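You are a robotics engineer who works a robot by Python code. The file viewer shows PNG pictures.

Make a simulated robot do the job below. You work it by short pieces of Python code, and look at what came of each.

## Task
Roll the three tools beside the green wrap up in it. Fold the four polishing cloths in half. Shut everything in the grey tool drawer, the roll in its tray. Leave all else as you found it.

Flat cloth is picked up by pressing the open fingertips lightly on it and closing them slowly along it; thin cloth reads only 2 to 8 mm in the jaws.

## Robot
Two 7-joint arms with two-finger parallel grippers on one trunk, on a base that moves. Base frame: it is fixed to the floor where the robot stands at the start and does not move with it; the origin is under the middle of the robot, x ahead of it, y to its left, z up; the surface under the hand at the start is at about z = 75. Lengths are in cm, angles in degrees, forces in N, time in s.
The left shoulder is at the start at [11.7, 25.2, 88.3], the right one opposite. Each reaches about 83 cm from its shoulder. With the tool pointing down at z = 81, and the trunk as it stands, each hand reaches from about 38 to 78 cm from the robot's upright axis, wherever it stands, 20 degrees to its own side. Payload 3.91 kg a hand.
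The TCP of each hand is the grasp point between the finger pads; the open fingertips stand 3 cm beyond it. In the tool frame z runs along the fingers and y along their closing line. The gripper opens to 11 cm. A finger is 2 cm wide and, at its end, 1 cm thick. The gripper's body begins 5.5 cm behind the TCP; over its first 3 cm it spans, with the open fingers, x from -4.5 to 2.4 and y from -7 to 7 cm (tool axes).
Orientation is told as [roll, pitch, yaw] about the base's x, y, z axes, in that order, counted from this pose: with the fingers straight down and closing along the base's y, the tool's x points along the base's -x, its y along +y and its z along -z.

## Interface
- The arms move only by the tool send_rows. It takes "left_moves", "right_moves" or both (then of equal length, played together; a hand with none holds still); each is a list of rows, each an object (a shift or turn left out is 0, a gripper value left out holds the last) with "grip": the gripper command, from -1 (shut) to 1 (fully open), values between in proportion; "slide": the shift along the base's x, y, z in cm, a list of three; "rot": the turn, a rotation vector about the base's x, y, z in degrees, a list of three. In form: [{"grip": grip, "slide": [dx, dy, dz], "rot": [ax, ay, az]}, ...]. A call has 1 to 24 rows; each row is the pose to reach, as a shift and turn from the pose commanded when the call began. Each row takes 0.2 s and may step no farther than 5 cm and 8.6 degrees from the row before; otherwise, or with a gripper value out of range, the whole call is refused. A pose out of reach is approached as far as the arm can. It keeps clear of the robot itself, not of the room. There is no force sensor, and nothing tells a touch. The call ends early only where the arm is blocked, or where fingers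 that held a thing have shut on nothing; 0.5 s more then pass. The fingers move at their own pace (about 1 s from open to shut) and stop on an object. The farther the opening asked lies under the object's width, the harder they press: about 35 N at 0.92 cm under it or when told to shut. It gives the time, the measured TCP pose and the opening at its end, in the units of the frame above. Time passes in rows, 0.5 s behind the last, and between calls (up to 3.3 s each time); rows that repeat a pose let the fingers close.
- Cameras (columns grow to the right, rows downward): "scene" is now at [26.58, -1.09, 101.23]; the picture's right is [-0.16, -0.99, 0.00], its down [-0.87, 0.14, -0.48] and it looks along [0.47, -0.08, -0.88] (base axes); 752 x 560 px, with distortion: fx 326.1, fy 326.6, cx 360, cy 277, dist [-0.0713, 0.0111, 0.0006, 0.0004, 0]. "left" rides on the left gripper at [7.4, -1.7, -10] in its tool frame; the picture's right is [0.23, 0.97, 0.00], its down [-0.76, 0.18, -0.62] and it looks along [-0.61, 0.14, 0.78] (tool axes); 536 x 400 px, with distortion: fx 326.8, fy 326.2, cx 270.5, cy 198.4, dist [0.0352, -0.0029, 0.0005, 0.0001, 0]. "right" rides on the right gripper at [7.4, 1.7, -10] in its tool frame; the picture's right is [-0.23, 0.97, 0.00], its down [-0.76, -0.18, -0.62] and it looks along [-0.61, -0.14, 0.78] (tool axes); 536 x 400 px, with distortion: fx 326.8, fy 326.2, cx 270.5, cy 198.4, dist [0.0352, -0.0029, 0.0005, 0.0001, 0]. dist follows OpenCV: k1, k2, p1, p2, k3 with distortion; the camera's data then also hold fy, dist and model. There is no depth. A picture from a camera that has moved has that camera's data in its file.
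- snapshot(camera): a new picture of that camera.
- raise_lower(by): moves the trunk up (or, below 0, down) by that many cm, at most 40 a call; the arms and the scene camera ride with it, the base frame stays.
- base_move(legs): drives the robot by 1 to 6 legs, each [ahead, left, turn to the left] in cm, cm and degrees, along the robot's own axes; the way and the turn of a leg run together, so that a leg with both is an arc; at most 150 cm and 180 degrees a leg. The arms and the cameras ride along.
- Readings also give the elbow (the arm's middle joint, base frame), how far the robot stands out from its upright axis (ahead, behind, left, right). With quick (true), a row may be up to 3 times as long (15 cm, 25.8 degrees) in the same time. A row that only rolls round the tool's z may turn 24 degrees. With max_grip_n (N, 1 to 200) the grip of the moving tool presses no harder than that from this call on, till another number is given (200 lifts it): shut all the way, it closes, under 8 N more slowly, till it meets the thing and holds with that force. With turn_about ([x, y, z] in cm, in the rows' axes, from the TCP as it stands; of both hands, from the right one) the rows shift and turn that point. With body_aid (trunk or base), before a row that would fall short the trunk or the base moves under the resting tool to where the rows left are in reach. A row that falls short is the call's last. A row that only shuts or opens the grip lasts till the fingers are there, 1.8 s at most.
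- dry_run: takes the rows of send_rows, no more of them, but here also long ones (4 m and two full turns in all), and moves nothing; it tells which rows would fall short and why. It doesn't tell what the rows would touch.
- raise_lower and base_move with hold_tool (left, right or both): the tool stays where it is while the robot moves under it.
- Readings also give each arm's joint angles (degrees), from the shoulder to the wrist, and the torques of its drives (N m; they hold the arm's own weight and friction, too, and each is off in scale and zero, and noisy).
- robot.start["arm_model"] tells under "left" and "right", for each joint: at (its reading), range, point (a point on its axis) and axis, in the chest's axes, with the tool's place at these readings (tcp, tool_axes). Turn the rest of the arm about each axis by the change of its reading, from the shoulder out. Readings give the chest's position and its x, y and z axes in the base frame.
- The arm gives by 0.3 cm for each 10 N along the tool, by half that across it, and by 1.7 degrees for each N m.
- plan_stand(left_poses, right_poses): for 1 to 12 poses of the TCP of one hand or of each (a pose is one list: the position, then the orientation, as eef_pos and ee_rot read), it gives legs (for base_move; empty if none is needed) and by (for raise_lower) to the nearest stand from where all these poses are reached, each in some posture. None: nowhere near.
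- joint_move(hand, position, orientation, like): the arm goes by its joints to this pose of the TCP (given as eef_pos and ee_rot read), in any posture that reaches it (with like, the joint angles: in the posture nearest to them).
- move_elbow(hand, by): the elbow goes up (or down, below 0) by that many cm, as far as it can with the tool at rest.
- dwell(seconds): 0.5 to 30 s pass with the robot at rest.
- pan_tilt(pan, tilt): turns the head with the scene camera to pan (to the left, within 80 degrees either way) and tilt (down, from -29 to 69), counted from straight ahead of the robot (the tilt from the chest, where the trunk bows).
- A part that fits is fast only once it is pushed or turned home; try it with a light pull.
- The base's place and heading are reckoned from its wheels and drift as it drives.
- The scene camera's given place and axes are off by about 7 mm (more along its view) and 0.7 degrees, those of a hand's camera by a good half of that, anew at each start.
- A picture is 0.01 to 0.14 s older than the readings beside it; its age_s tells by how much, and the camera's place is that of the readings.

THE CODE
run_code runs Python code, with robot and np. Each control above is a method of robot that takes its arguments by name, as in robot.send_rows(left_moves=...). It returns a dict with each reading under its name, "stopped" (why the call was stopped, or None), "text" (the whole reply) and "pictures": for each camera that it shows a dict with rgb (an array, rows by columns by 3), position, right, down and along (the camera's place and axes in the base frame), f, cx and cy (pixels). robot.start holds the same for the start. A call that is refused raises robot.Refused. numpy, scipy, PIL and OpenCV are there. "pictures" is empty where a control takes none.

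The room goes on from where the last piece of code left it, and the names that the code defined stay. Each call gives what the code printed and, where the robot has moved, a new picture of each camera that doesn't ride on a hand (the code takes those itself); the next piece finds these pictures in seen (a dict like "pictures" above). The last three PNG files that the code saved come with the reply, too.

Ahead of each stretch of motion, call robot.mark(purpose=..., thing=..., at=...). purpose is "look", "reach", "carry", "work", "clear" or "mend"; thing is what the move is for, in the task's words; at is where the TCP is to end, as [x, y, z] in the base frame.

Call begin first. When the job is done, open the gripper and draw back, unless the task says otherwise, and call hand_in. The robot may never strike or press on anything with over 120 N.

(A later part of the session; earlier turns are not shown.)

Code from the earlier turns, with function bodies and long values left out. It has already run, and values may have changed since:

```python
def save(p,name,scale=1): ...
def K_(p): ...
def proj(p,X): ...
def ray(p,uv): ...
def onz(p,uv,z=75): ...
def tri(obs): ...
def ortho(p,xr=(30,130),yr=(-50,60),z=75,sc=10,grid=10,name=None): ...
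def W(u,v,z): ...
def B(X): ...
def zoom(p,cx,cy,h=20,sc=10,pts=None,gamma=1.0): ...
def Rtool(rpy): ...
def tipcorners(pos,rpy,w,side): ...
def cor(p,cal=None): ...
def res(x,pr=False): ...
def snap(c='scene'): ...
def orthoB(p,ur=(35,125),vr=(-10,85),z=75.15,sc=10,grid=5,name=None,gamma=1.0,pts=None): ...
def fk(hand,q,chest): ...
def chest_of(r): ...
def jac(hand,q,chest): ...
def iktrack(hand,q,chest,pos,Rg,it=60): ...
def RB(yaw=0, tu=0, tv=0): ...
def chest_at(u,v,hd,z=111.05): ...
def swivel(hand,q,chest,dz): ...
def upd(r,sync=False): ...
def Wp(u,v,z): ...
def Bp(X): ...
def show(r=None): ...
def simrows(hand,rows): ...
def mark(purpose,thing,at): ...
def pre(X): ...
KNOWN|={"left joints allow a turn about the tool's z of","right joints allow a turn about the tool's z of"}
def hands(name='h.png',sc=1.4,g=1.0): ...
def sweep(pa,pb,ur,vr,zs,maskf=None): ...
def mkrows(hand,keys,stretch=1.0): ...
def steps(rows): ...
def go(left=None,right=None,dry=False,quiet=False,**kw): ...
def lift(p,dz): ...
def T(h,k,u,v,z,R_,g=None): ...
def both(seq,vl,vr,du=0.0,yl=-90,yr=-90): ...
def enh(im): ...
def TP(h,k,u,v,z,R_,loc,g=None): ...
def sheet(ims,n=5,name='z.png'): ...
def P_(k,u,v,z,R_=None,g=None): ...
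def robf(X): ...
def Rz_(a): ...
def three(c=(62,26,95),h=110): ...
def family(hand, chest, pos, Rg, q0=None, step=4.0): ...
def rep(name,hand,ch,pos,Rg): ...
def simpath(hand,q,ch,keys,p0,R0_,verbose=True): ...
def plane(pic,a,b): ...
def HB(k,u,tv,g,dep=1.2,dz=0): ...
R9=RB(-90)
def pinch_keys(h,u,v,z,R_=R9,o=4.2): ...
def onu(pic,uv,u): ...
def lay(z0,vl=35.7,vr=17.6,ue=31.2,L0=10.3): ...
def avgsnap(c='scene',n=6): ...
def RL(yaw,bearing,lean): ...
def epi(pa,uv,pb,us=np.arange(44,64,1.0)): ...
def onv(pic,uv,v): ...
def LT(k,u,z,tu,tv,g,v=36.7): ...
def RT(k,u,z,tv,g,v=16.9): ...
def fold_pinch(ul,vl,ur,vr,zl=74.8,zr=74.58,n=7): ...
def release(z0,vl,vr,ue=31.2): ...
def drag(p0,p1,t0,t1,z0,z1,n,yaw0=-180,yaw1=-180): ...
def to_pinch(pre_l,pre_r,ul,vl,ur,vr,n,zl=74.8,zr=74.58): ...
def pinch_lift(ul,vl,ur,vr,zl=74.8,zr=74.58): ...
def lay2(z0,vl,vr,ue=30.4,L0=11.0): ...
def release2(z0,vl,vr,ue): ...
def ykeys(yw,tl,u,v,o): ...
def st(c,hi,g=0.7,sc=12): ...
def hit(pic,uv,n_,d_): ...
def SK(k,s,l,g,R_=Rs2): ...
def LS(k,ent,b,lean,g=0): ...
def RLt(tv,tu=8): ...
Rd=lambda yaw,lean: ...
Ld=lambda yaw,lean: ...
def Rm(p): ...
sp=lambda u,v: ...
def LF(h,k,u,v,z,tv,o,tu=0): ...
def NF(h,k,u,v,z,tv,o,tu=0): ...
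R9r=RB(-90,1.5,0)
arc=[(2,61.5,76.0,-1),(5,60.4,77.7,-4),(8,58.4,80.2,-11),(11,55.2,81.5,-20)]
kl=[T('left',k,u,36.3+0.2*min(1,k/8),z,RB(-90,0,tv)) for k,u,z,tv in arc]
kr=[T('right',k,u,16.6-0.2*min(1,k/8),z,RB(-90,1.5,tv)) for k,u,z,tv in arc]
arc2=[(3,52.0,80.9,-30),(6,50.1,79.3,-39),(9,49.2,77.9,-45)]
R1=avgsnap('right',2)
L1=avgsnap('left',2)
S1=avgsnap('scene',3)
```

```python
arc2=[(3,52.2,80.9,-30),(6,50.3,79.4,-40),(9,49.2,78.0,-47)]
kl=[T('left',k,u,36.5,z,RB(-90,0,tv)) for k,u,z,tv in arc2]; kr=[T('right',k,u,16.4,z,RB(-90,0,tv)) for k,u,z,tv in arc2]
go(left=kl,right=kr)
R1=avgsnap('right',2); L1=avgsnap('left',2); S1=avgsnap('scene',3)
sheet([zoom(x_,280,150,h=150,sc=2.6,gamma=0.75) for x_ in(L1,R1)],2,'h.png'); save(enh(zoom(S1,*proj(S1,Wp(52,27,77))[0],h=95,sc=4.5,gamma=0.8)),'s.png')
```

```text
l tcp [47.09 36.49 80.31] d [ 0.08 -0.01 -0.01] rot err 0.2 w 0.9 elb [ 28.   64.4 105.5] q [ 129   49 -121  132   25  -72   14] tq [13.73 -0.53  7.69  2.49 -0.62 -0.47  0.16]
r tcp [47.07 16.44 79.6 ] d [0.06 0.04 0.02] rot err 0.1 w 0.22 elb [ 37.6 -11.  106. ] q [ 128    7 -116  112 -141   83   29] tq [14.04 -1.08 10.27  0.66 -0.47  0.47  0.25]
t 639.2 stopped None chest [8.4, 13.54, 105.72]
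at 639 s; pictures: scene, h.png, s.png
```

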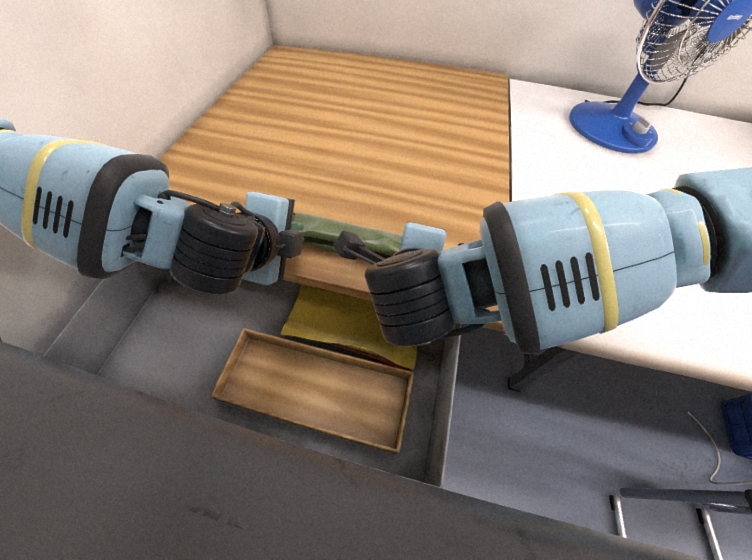

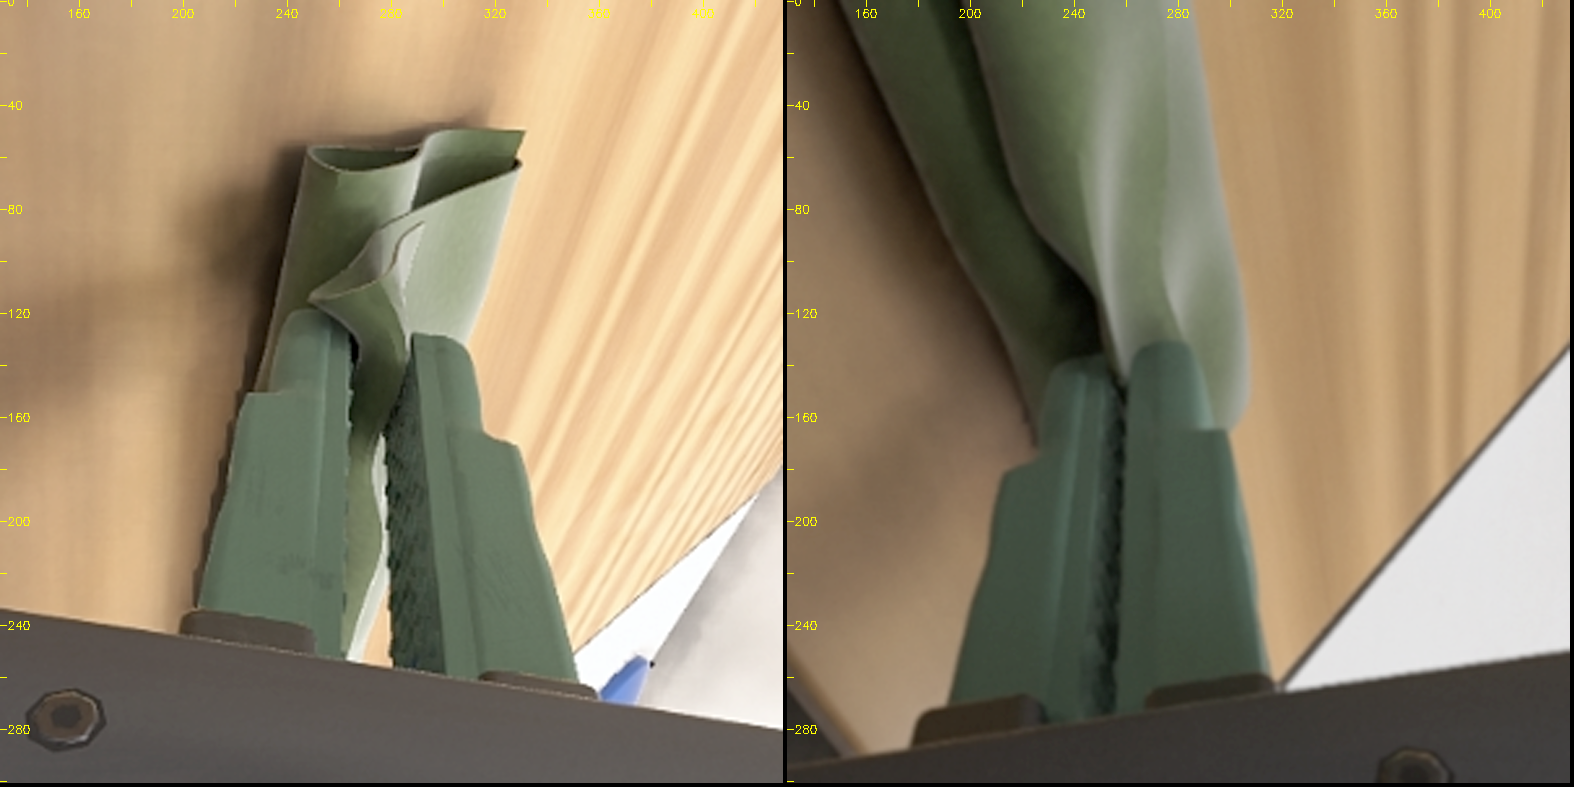

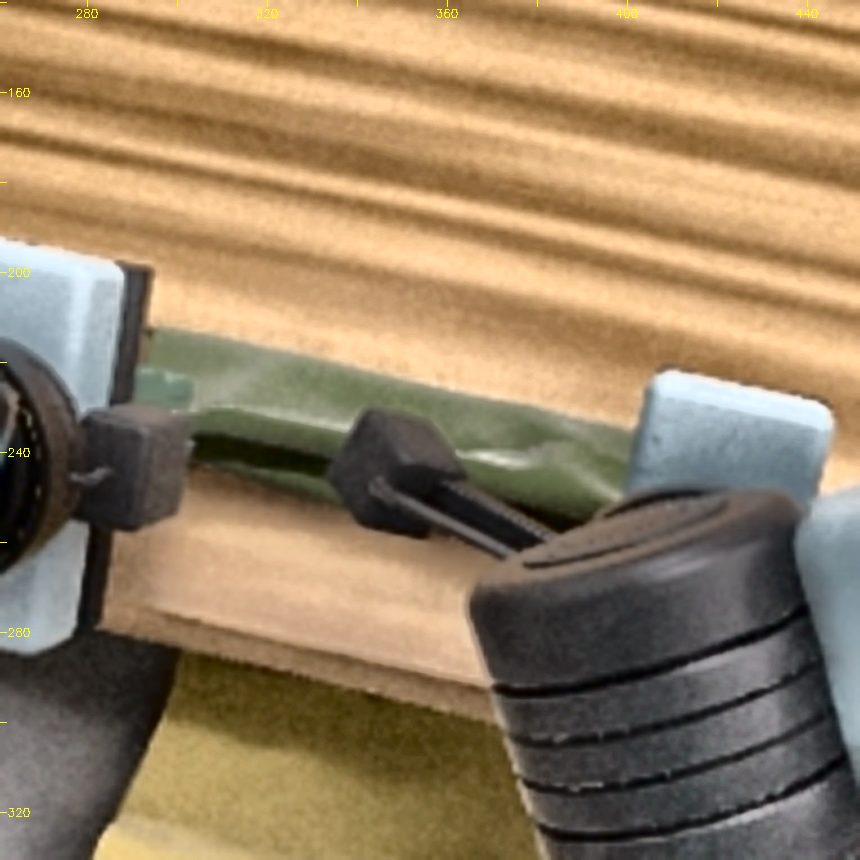

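```python
seq=[(3,48.4,77.0,-50,0),(5,48.1,76.6,-50,0)]
kl,kr=both(seq,36.5,16.4)
seq2=[(3,47.6,76.9,-42,1.6),(6,46.3,77.0,-30,2.0),(9,45.0,77.3,-20,2.4),(13,45.5,81.0,-12,3.2)]
kl2,kr2=both(seq2,36.5,16.4)
for h,a,b in(('left',kl,kl2),('right',kr,kr2)): simrows(h,mkrows(h,a+[(k+5,p,R_,g) for k,p,R_,g in b]))
go(left=kl,right=kr)
R1=avgsnap('right',2); L1=avgsnap('left',2); S1=avgsnap('scene',3)
sheet([zoom(x_,280,150,h=150,sc=2.6,gamma=0.75) for x_ in(L1,R1)],2,'h.png'); save(enh(zoom(S1,*proj(S1,Wp(52,27,77))[0],h=95,sc=4.5,gamma=0.8)),'s.png')
```

```text
left sim: rows 18 step 1.2 cm 4.3 deg err 0.0 max elbow v 64.4 min z 104 limit margin 10 end q [ 142.   46. -115.  120.   83.  -70.  -16.]
right sim: rows 18 step 1.2 cm 4.3 deg err 0.0 max elbow v -10.1 min z 105 limit margin 18 end q [ 130.   12. -102.  102.  -98.   78.    1.]
l tcp [45.88 36.42 78.77] d [ 0.07 -0.08 -0.03] rot err 0.1 w 0.87 elb [ 28.2  64.1 104.2] q [ 126   48 -123  134   16  -75   18] tq [13.49  0.19  7.1   3.6  -0.57 -0.45  0.14]
r tcp [45.93 16.42 78.08] d [0.13 0.02 0.02] rot err 0.1 w 0.22 elb [ 37.6 -10.2 104.7] q [ 126    6 -119  114 -146   86   33] tq [13.95 -1.15 10.05  1.37 -0.36  0.45  0.17]
t 640.6 stopped None chest [8.41, 13.53, 105.73]
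at 641 s; pictures: scene, h.png, s.png
```

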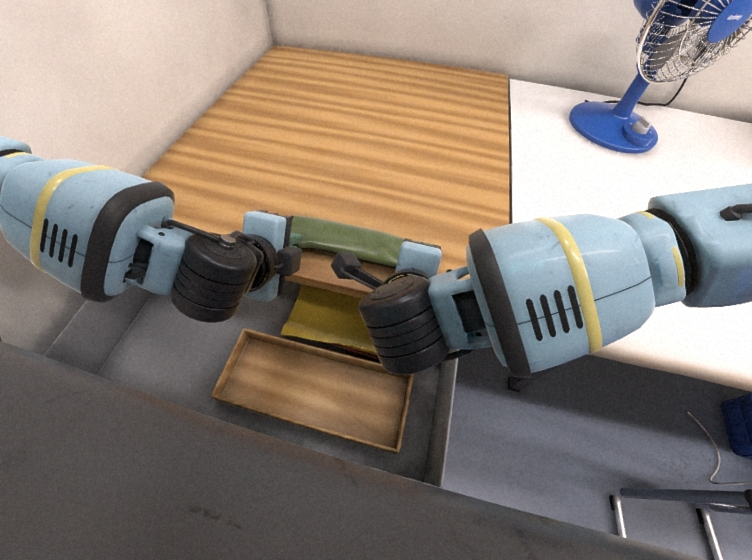

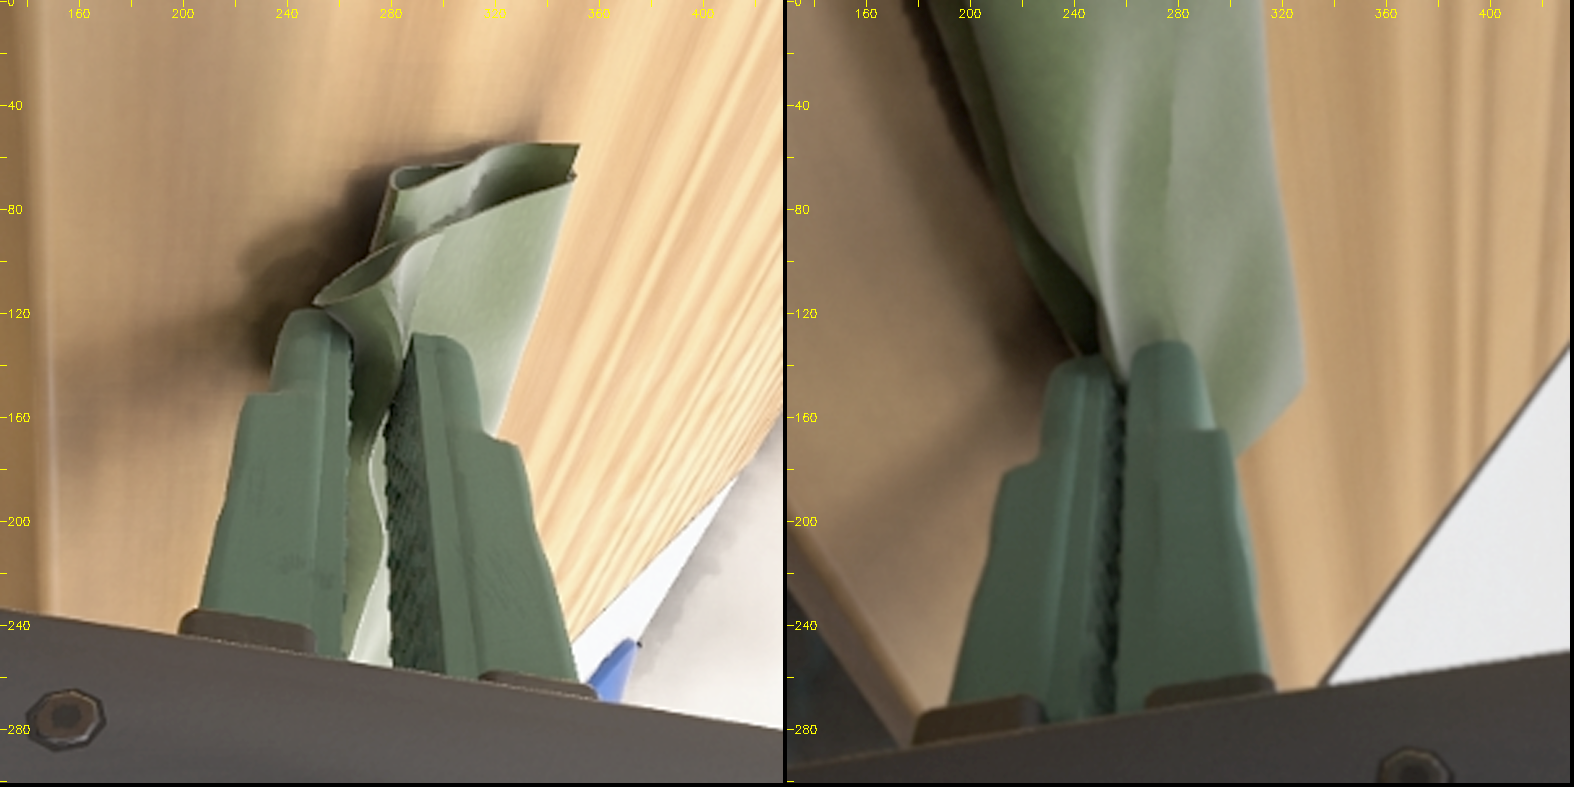

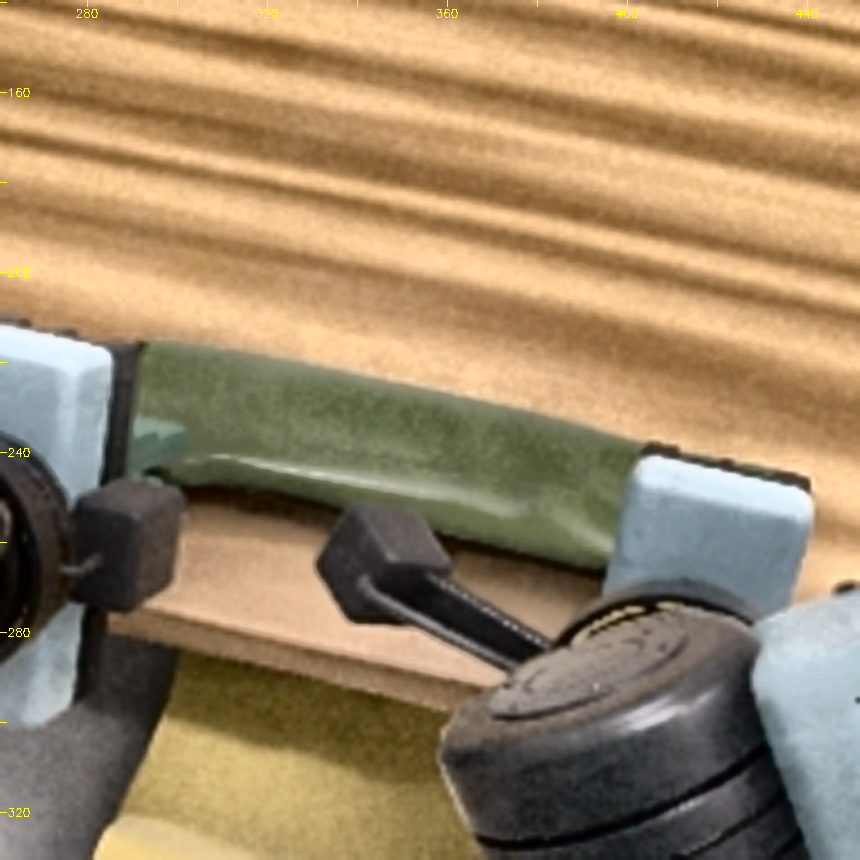

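```python
seq2=[(3,47.9,76.7,-41,1.8),(6,46.8,76.3,-28,2.1),(9,45.0,75.9,-15,2.3),(11,43.6,76.2,-11,2.4),(15,44.0,80.5,-10,3.2)]
kl2,kr2=both(seq2,36.5,16.4)
for h,k in(('left',kl2),('right',kr2)): e,ev=simrows(h,mkrows(h,k)); assert e<0.5 and ev<66.5
mark('clear','green wrap',kl2[-1][1])
go(left=kl2,right=kr2)
R1=avgsnap('right',2); L1=avgsnap('left',2); S1=avgsnap('scene',4)
sheet([zoom(x_,330,130,h=130,sc=3,gamma=0.75) for x_ in(L1,R1)],2,'h.png'); save(enh(zoom(S1,*proj(S1,Wp(50,27,76))[0],h=95,sc=4.5,gamma=0.8)),'s.png')
```

```text
left sim: rows 15 step 1.4 cm 4.7 deg err 0.0 max elbow v 64.2 min z 105 limit margin 11 end q [ 143.   47. -117.  122.   85.  -69.  -15.]
right sim: rows 15 step 1.4 cm 4.7 deg err 0.0 max elbow v -10.5 min z 105 limit margin 21 end q [ 130.   13. -102.  103.  -96.   79.    2.]
l tcp [43.55 36.54 83.69] d [ 0.07  0.04 -0.03] rot err 0.1 w 3.28 elb [ 27.9  63.3 111.4] q [ 142   47 -117  122   85  -70  -16] tq [14.7  -1.8   7.95  0.53 -0.16 -0.1   0.08]
r tcp [43.55 16.44 82.96] d [ 0.07  0.04 -0.02] rot err 0.2 w 3.22 elb [ 37.2 -13.7 107.7] q [ 130   12 -102  103  -96   78    2] tq [15.4  -0.67 11.93  0.86 -0.07  0.04  0.21]
t 644.3 stopped None chest [8.43, 13.52, 105.67]
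at 644 s; pictures: scene, h.png, s.png
```

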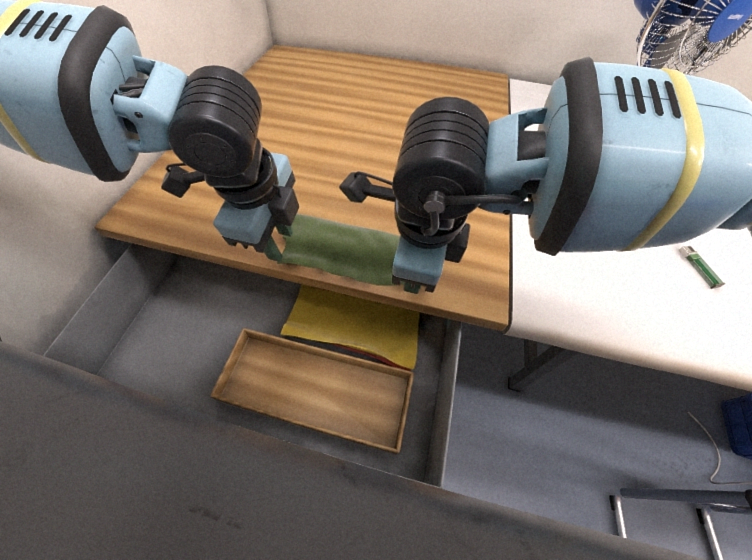

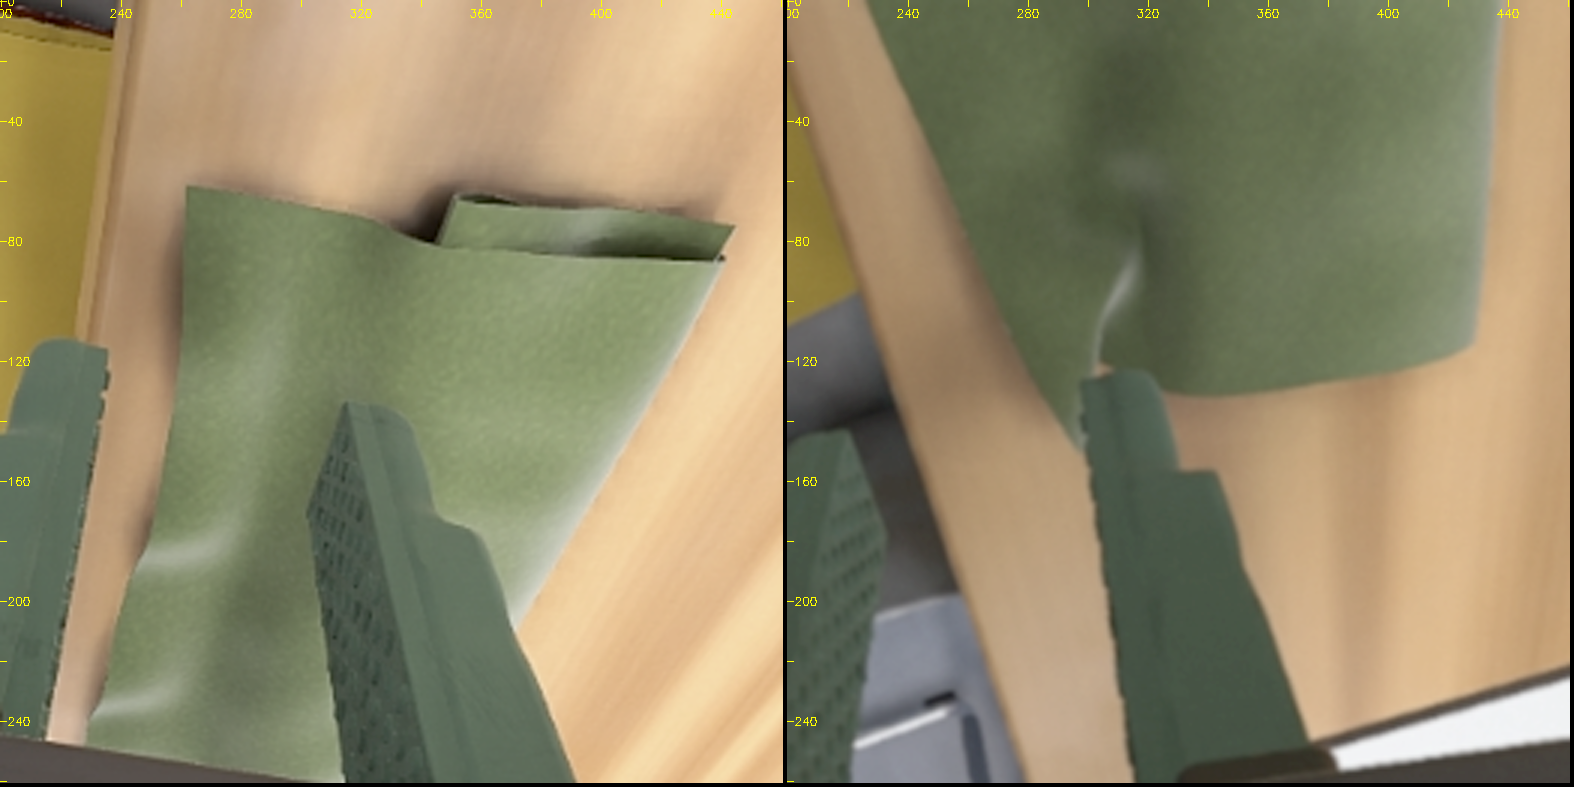

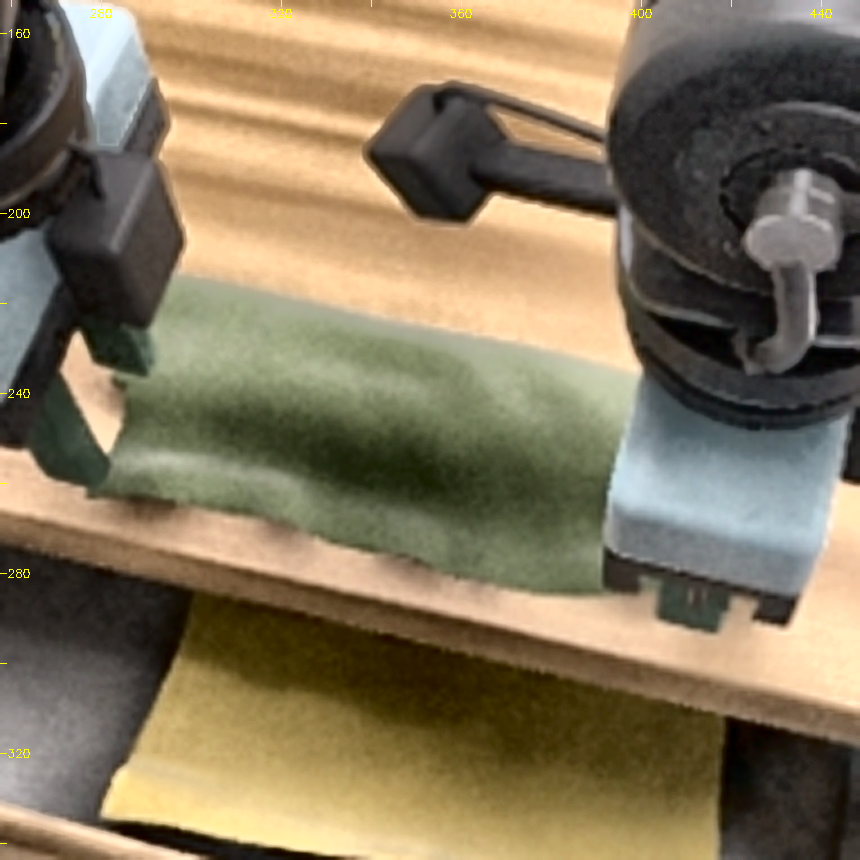

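```python
Rq=lift(R1,0.5)
a=orthoB(L1,(41,58),(29,43),z=75.8,sc=40,grid=1,gamma=0.7); b=orthoB(Rq,(41,58),(10,24),z=75.8,sc=40,grid=1,gamma=0.7); sheet([a,b],2,'c.png')
orthoB(S1,(40,60),(8,45),z=76,sc=26,grid=2,name='b.png',gamma=0.7);
```

```text
at 644 s; pictures: c.png, b.png
```

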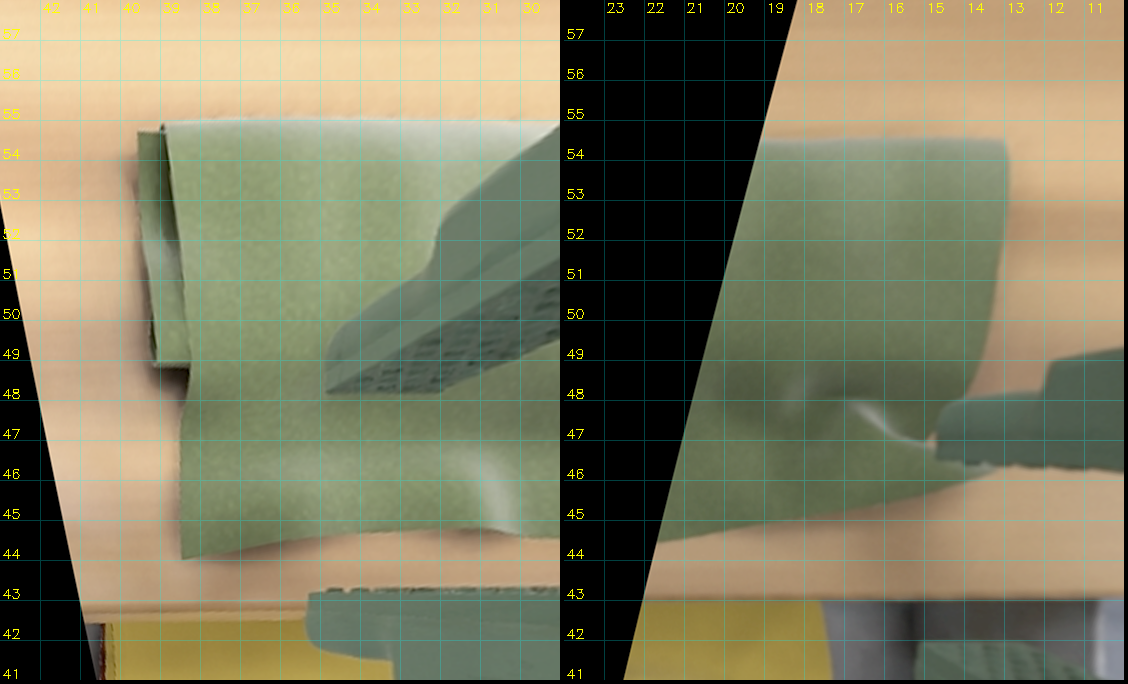

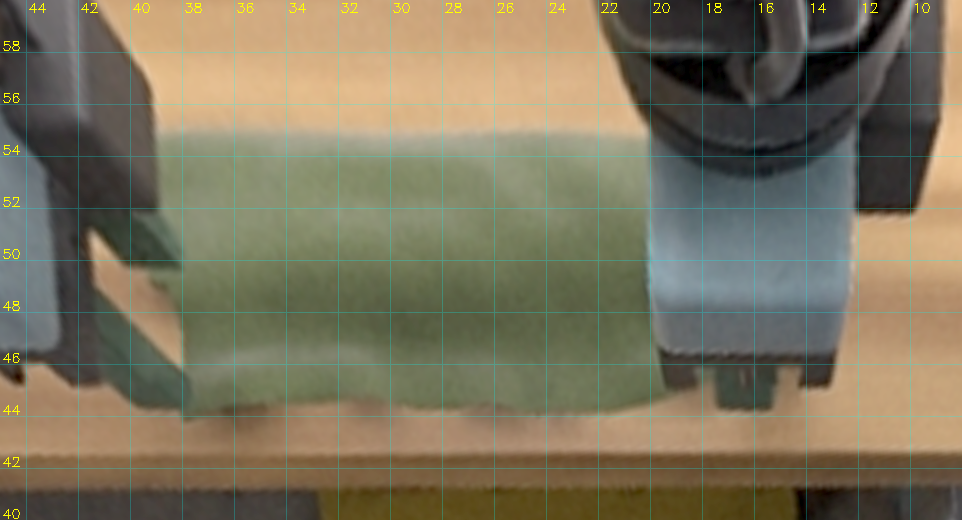

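```python
vl,vr=37.4,15.45
pre=[(5,49.5,81,-3,7.5),(9,51.6,78.5,0,8),(13,51.6,75.1,0,8)]
car=[(18,51,81,0,0),(26,40,82,-10,0),(32,35,76,-15,0),(38,34.3,67,-18,0),(46,29.5,62,-18,0)]
kl,kr=both(pre,vl,vr); a,b=both(car,vl+1.7,vr+1.7); go(left=kl+a,right=kr+b,dry=True)
orthoB(S1,(18,46),(5,50),z=63.5,sc=22,grid=2,name='b.png',gamma=0.7);
```

```text
left sim: rows 46 step 1.9 cm 1.7 deg err 0.0 max elbow v 67.6 min z 98 limit margin 1 end q [ 113.   52. -134.  138.   24.  -69.   18.]
right sim: rows 46 step 1.9 cm 1.7 deg err 0.0 max elbow v -6.9 min z 96 limit margin 23 end q [ 112.   -0. -124.  116. -132.   77.   40.]
dry: every row is in reach
at 644 s; pictures: scene, b.png
```

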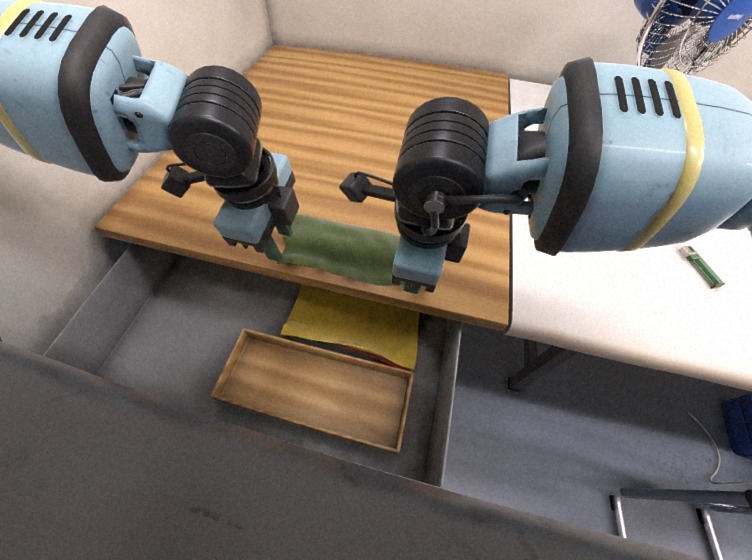

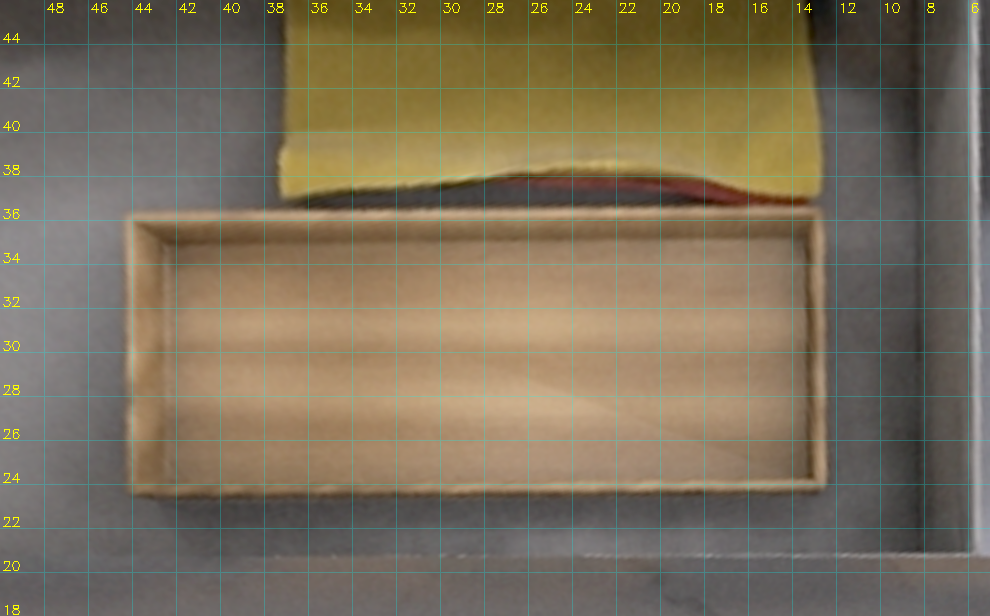

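```python
mark('reach','roll',Wp(51.6,15.45,77.5))
r=robot.base_move(legs=[[-9,-2,0]],hold_tool='both'); upd(r,True); print(r['stopped'],[l for l in r['text'].split('\n') if l.split(':')[0] not in KNOWN], r['robot x, y, heading']); show()
R1=avgsnap('right',2); L1=avgsnap('left',2); S1=avgsnap('scene',4); Rq=lift(R1,0.5)
a=orthoB(L1,(41,58),(29,43),z=75.8,sc=40,grid=1,gamma=0.7); b=orthoB(Rq,(41,58),(10,24),z=75.8,sc=40,grid=1,gamma=0.7); sheet([a,b],2,'c.png')
orthoB(S1,(14,46),(2,50),z=63.5,sc=20,grid=2,name='b.png',gamma=0.7);
```

```text
None [] [-6.51, 17.89, -23.0]
l tcp [43.32 36.56 83.74] d [0. 0. 0.] rot err 0.0 w 3.28 elb [ 20.7  59.3 110.5] q [ 139   42 -115  101   90  -68  -32] tq [17.98 -0.85  8.5   0.66 -0.14  0.02  0.1 ]
r tcp [43.39 16.5  82.98] d [0. 0. 0.] rot err 0.0 w 3.22 elb [ 28.3 -11.8 106.3] q [ 127    6 -100   79  -94   78  -15] tq [16.86 -0.96 11.47  0.63  0.03 -0.08  0.22]
t 646.9 stopped None chest [-0.81, 15.3, 105.67]
at 647 s; pictures: scene, c.png, b.png
```

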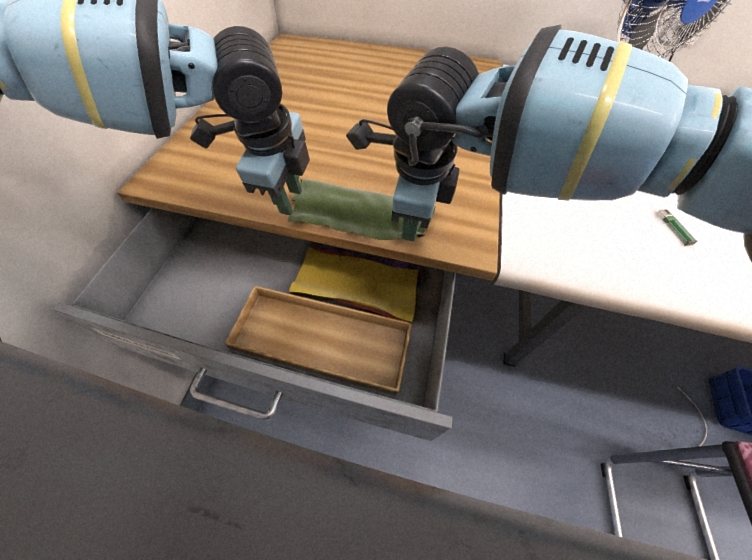

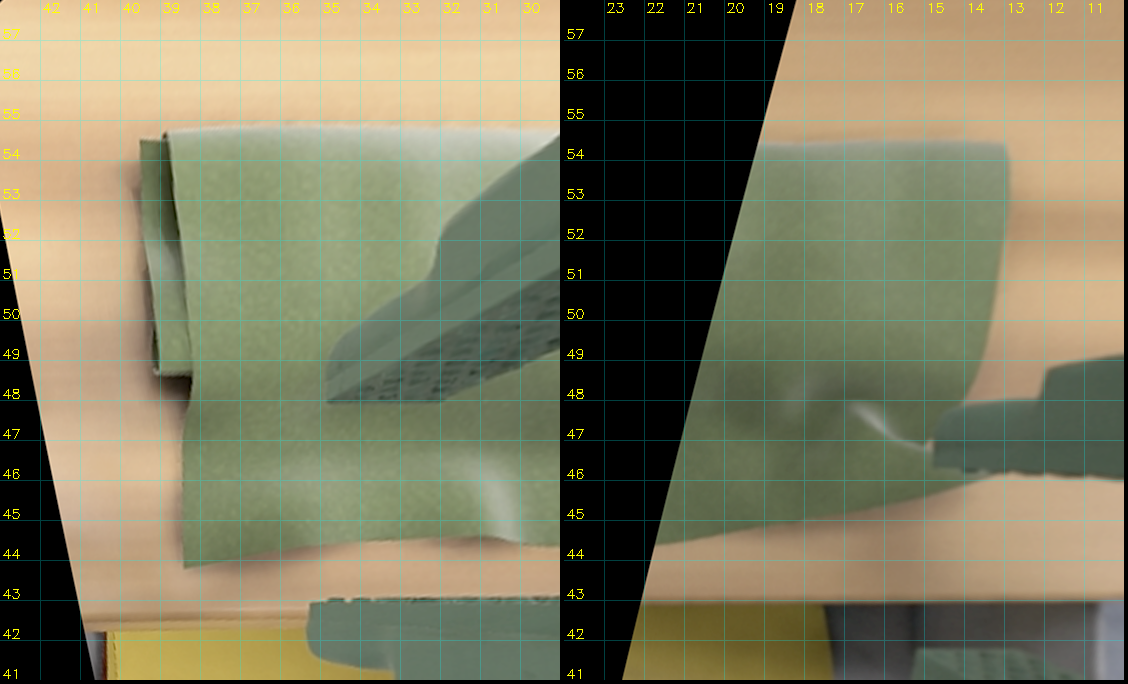

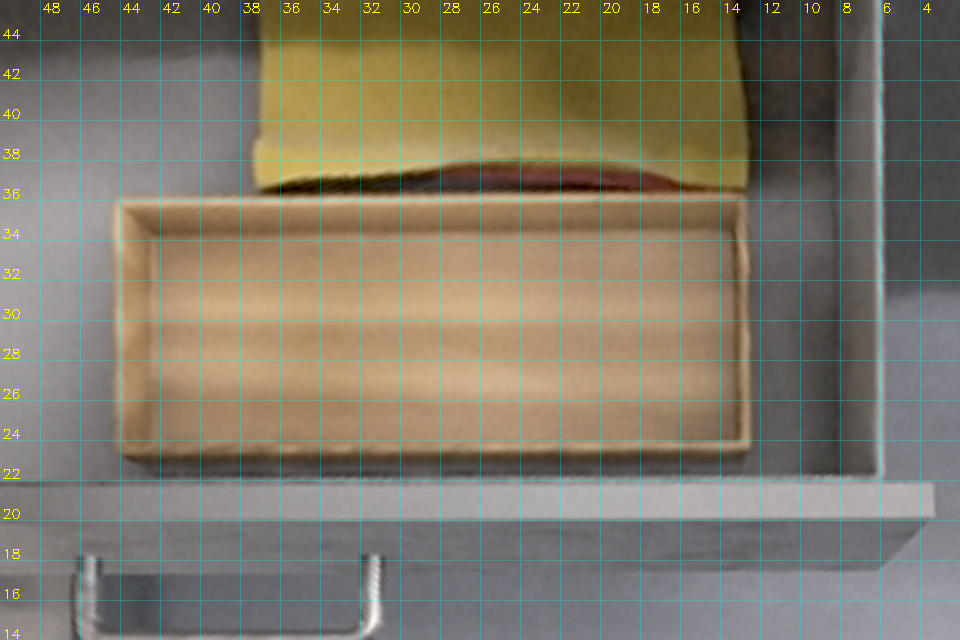

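```python
vl,vr=37.3,15.5
kl=[T('left',5,49.3,37.0,80.6,RB(-90,0,-3),7.2),T('left',9,51.4,vl,78.0,R9,8.0),T('left',13,51.5,vl,75.15,R9,8.0)]
kr=[T('right',5,49.2,15.9,80.6,RB(-90,0,-3),7.2),T('right',9,51.1,vr,78.0,R9,8.0),T('right',13,51.2,vr,75.0,R9,8.0)]
car=[(18,51,81,0,0),(26,40,82,-10,0),(32,35,76,-15,0),(38,34.3,67,-18,0),(46,29.5,62,-18,0)]
a,b=both(car,vl+1.9,vr+1.9)
for h,k in(('left',kl+a),('right',kr+b)): e,ev=simrows(h,mkrows(h,k)); assert e<0.5 and ev<66.5
mark('reach','roll',kr[-1][1])
go(left=kl,right=kr)
R1=avgsnap('right',2); L1=avgsnap('left',2); S1=avgsnap('scene',4)
sheet([zoom(x_,268,150,h=150,sc=2.6,gamma=0.7) for x_ in(L1,R1)],2,'h.png'); save(enh(zoom(S1,*proj(S1,Wp(51,27,76))[0],h=85,sc=5,gamma=0.8)),'s.png')
```

```text
left sim: rows 46 step 1.9 cm 1.7 deg err 0.0 max elbow v 64.7 min z 100 limit margin 19 end q [ 117.   53. -128.  125.   38.  -58.    3.]
right sim: rows 46 step 1.9 cm 1.7 deg err 0.0 max elbow v -2.1 min z 97 limit margin 12 end q [ 112.    1. -119.  100. -126.   70.   23.]
l tcp [51.45 37.31 78.5 ] d [-0.05  0.01  0.08] rot err 0.2 w 7.98 elb [ 25.6  52.1 105.7] q [ 127   28 -112   66  102  -73  -54] tq [21.11 -0.43  7.32  0.66  0.05 -0.03  0.15]
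r tcp [51.1  15.49 77.61] d [-0.1  -0.01  0.08] rot err 0.4 w 8.04 elb [ 27.3  -3.6 101.2] q [118  -8 -99  36 -87  81 -46] tq [18.26 -2.27  6.38  0.53  0.21 -0.09  0.18]
t 649.9 stopped None chest [-0.86, 15.3, 105.71]
at 650 s; pictures: scene, h.png, s.png
```

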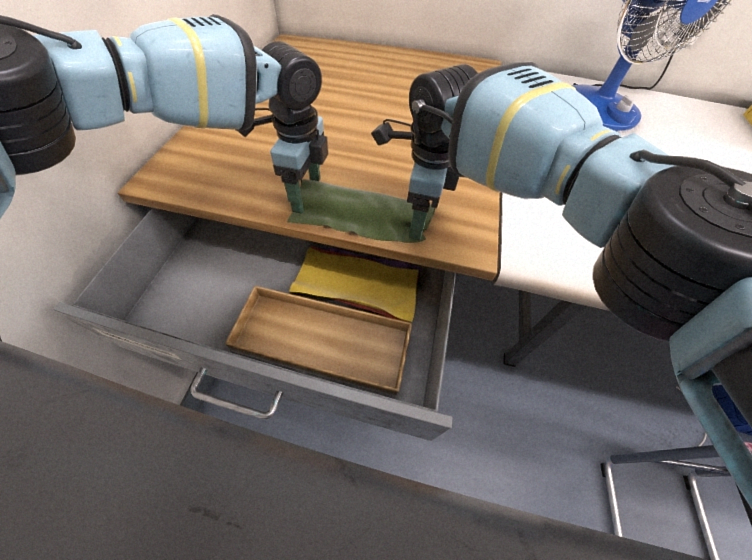

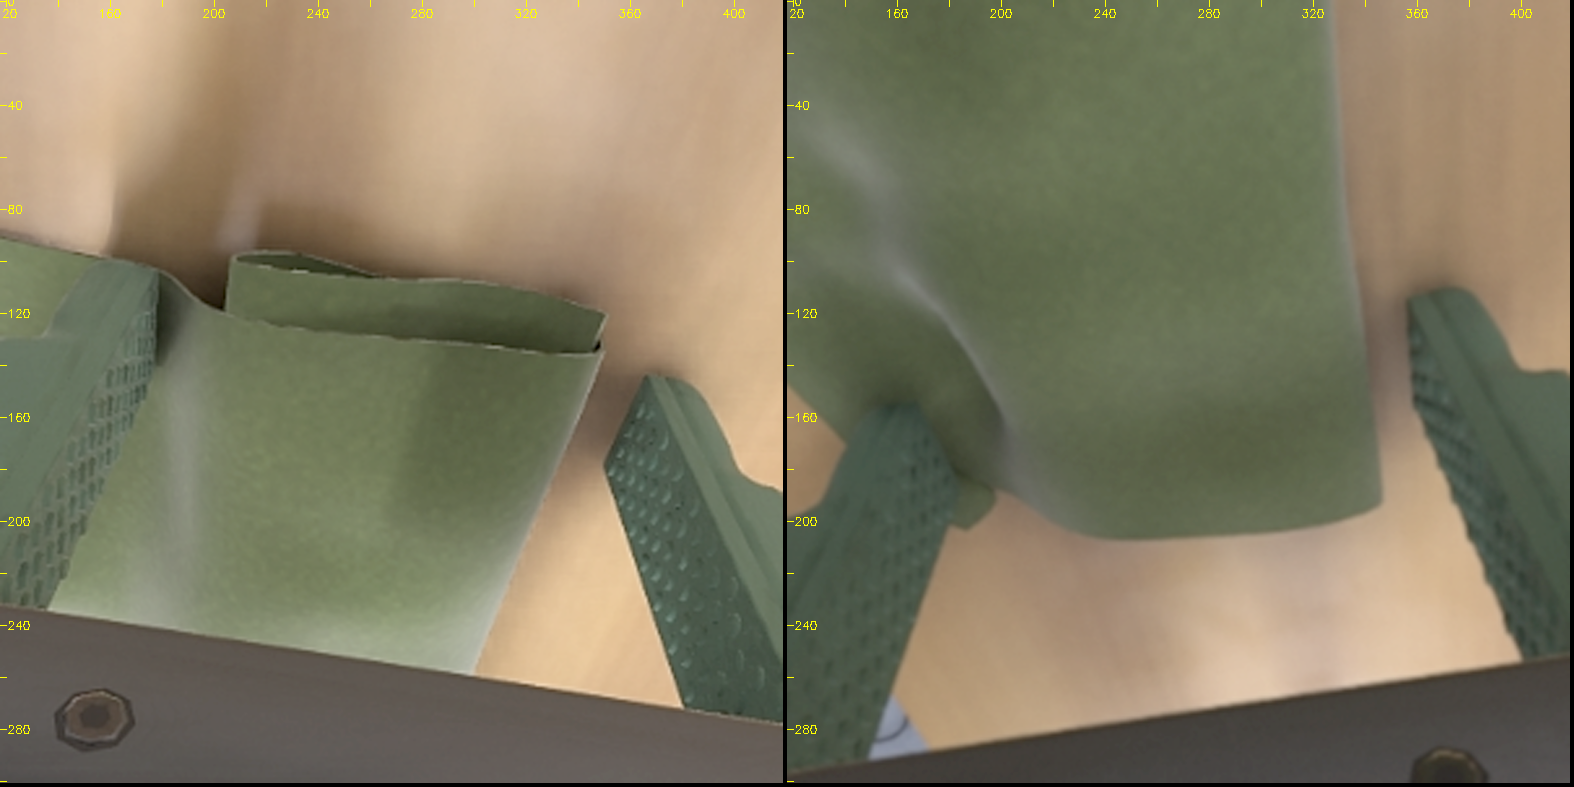

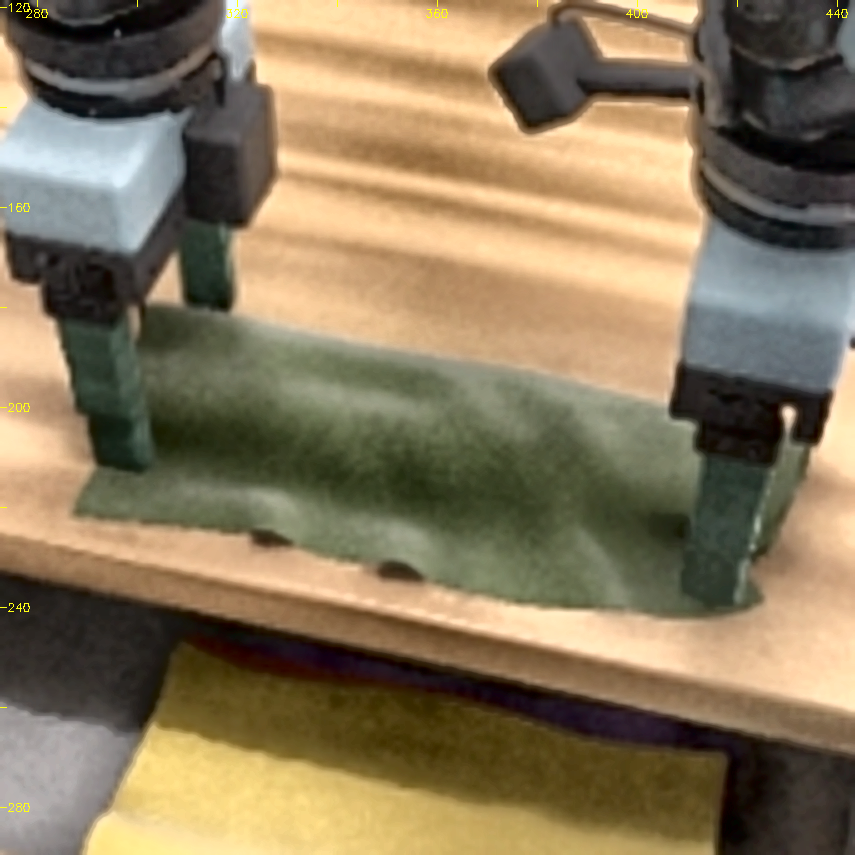

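```python
kl=[T('left',3,51.5,37.25,75.15,R9,6.2),T('left',9,51.5,37.0,75.17,R9,3.2)]
kr=[T('right',3,51.25,15.5,75.0,R9,6.2),T('right',9,51.3,15.65,75.02,R9,3.2)]
go(left=kl,right=kr,max_grip_n=10)
R1=avgsnap('right',2); L1=avgsnap('left',2); S1=avgsnap('scene',4)
sheet([zoom(x_,268,150,h=150,sc=2.6,gamma=0.7) for x_ in(L1,R1)],2,'h.png'); save(enh(zoom(S1,*proj(S1,Wp(51,27,76))[0],h=85,sc=5,gamma=0.8)),'s.png')
```

```text
l tcp [51.51 36.97 78.47] d [ 0.01 -0.03  0.03] rot err 0.0 w 3.08 elb [ 25.7  51.9 105.6] q [ 127   27 -112   65  102  -74  -54] tq [21.5   0.72  7.54  0.17 -0.03 -0.08  0.11]
r tcp [51.3  15.63 77.6 ] d [ 0.   -0.02  0.05] rot err 0.1 w 3.05 elb [ 27.1  -2.9 101.1] q [118 -10 -98  33 -87  82 -47] tq [18.64 -1.45  6.44  1.21  0.13 -0.12  0.27]
t 668.2 stopped None chest [-0.85, 15.29, 105.71]
at 668 s; pictures: scene, h.png, s.png
```

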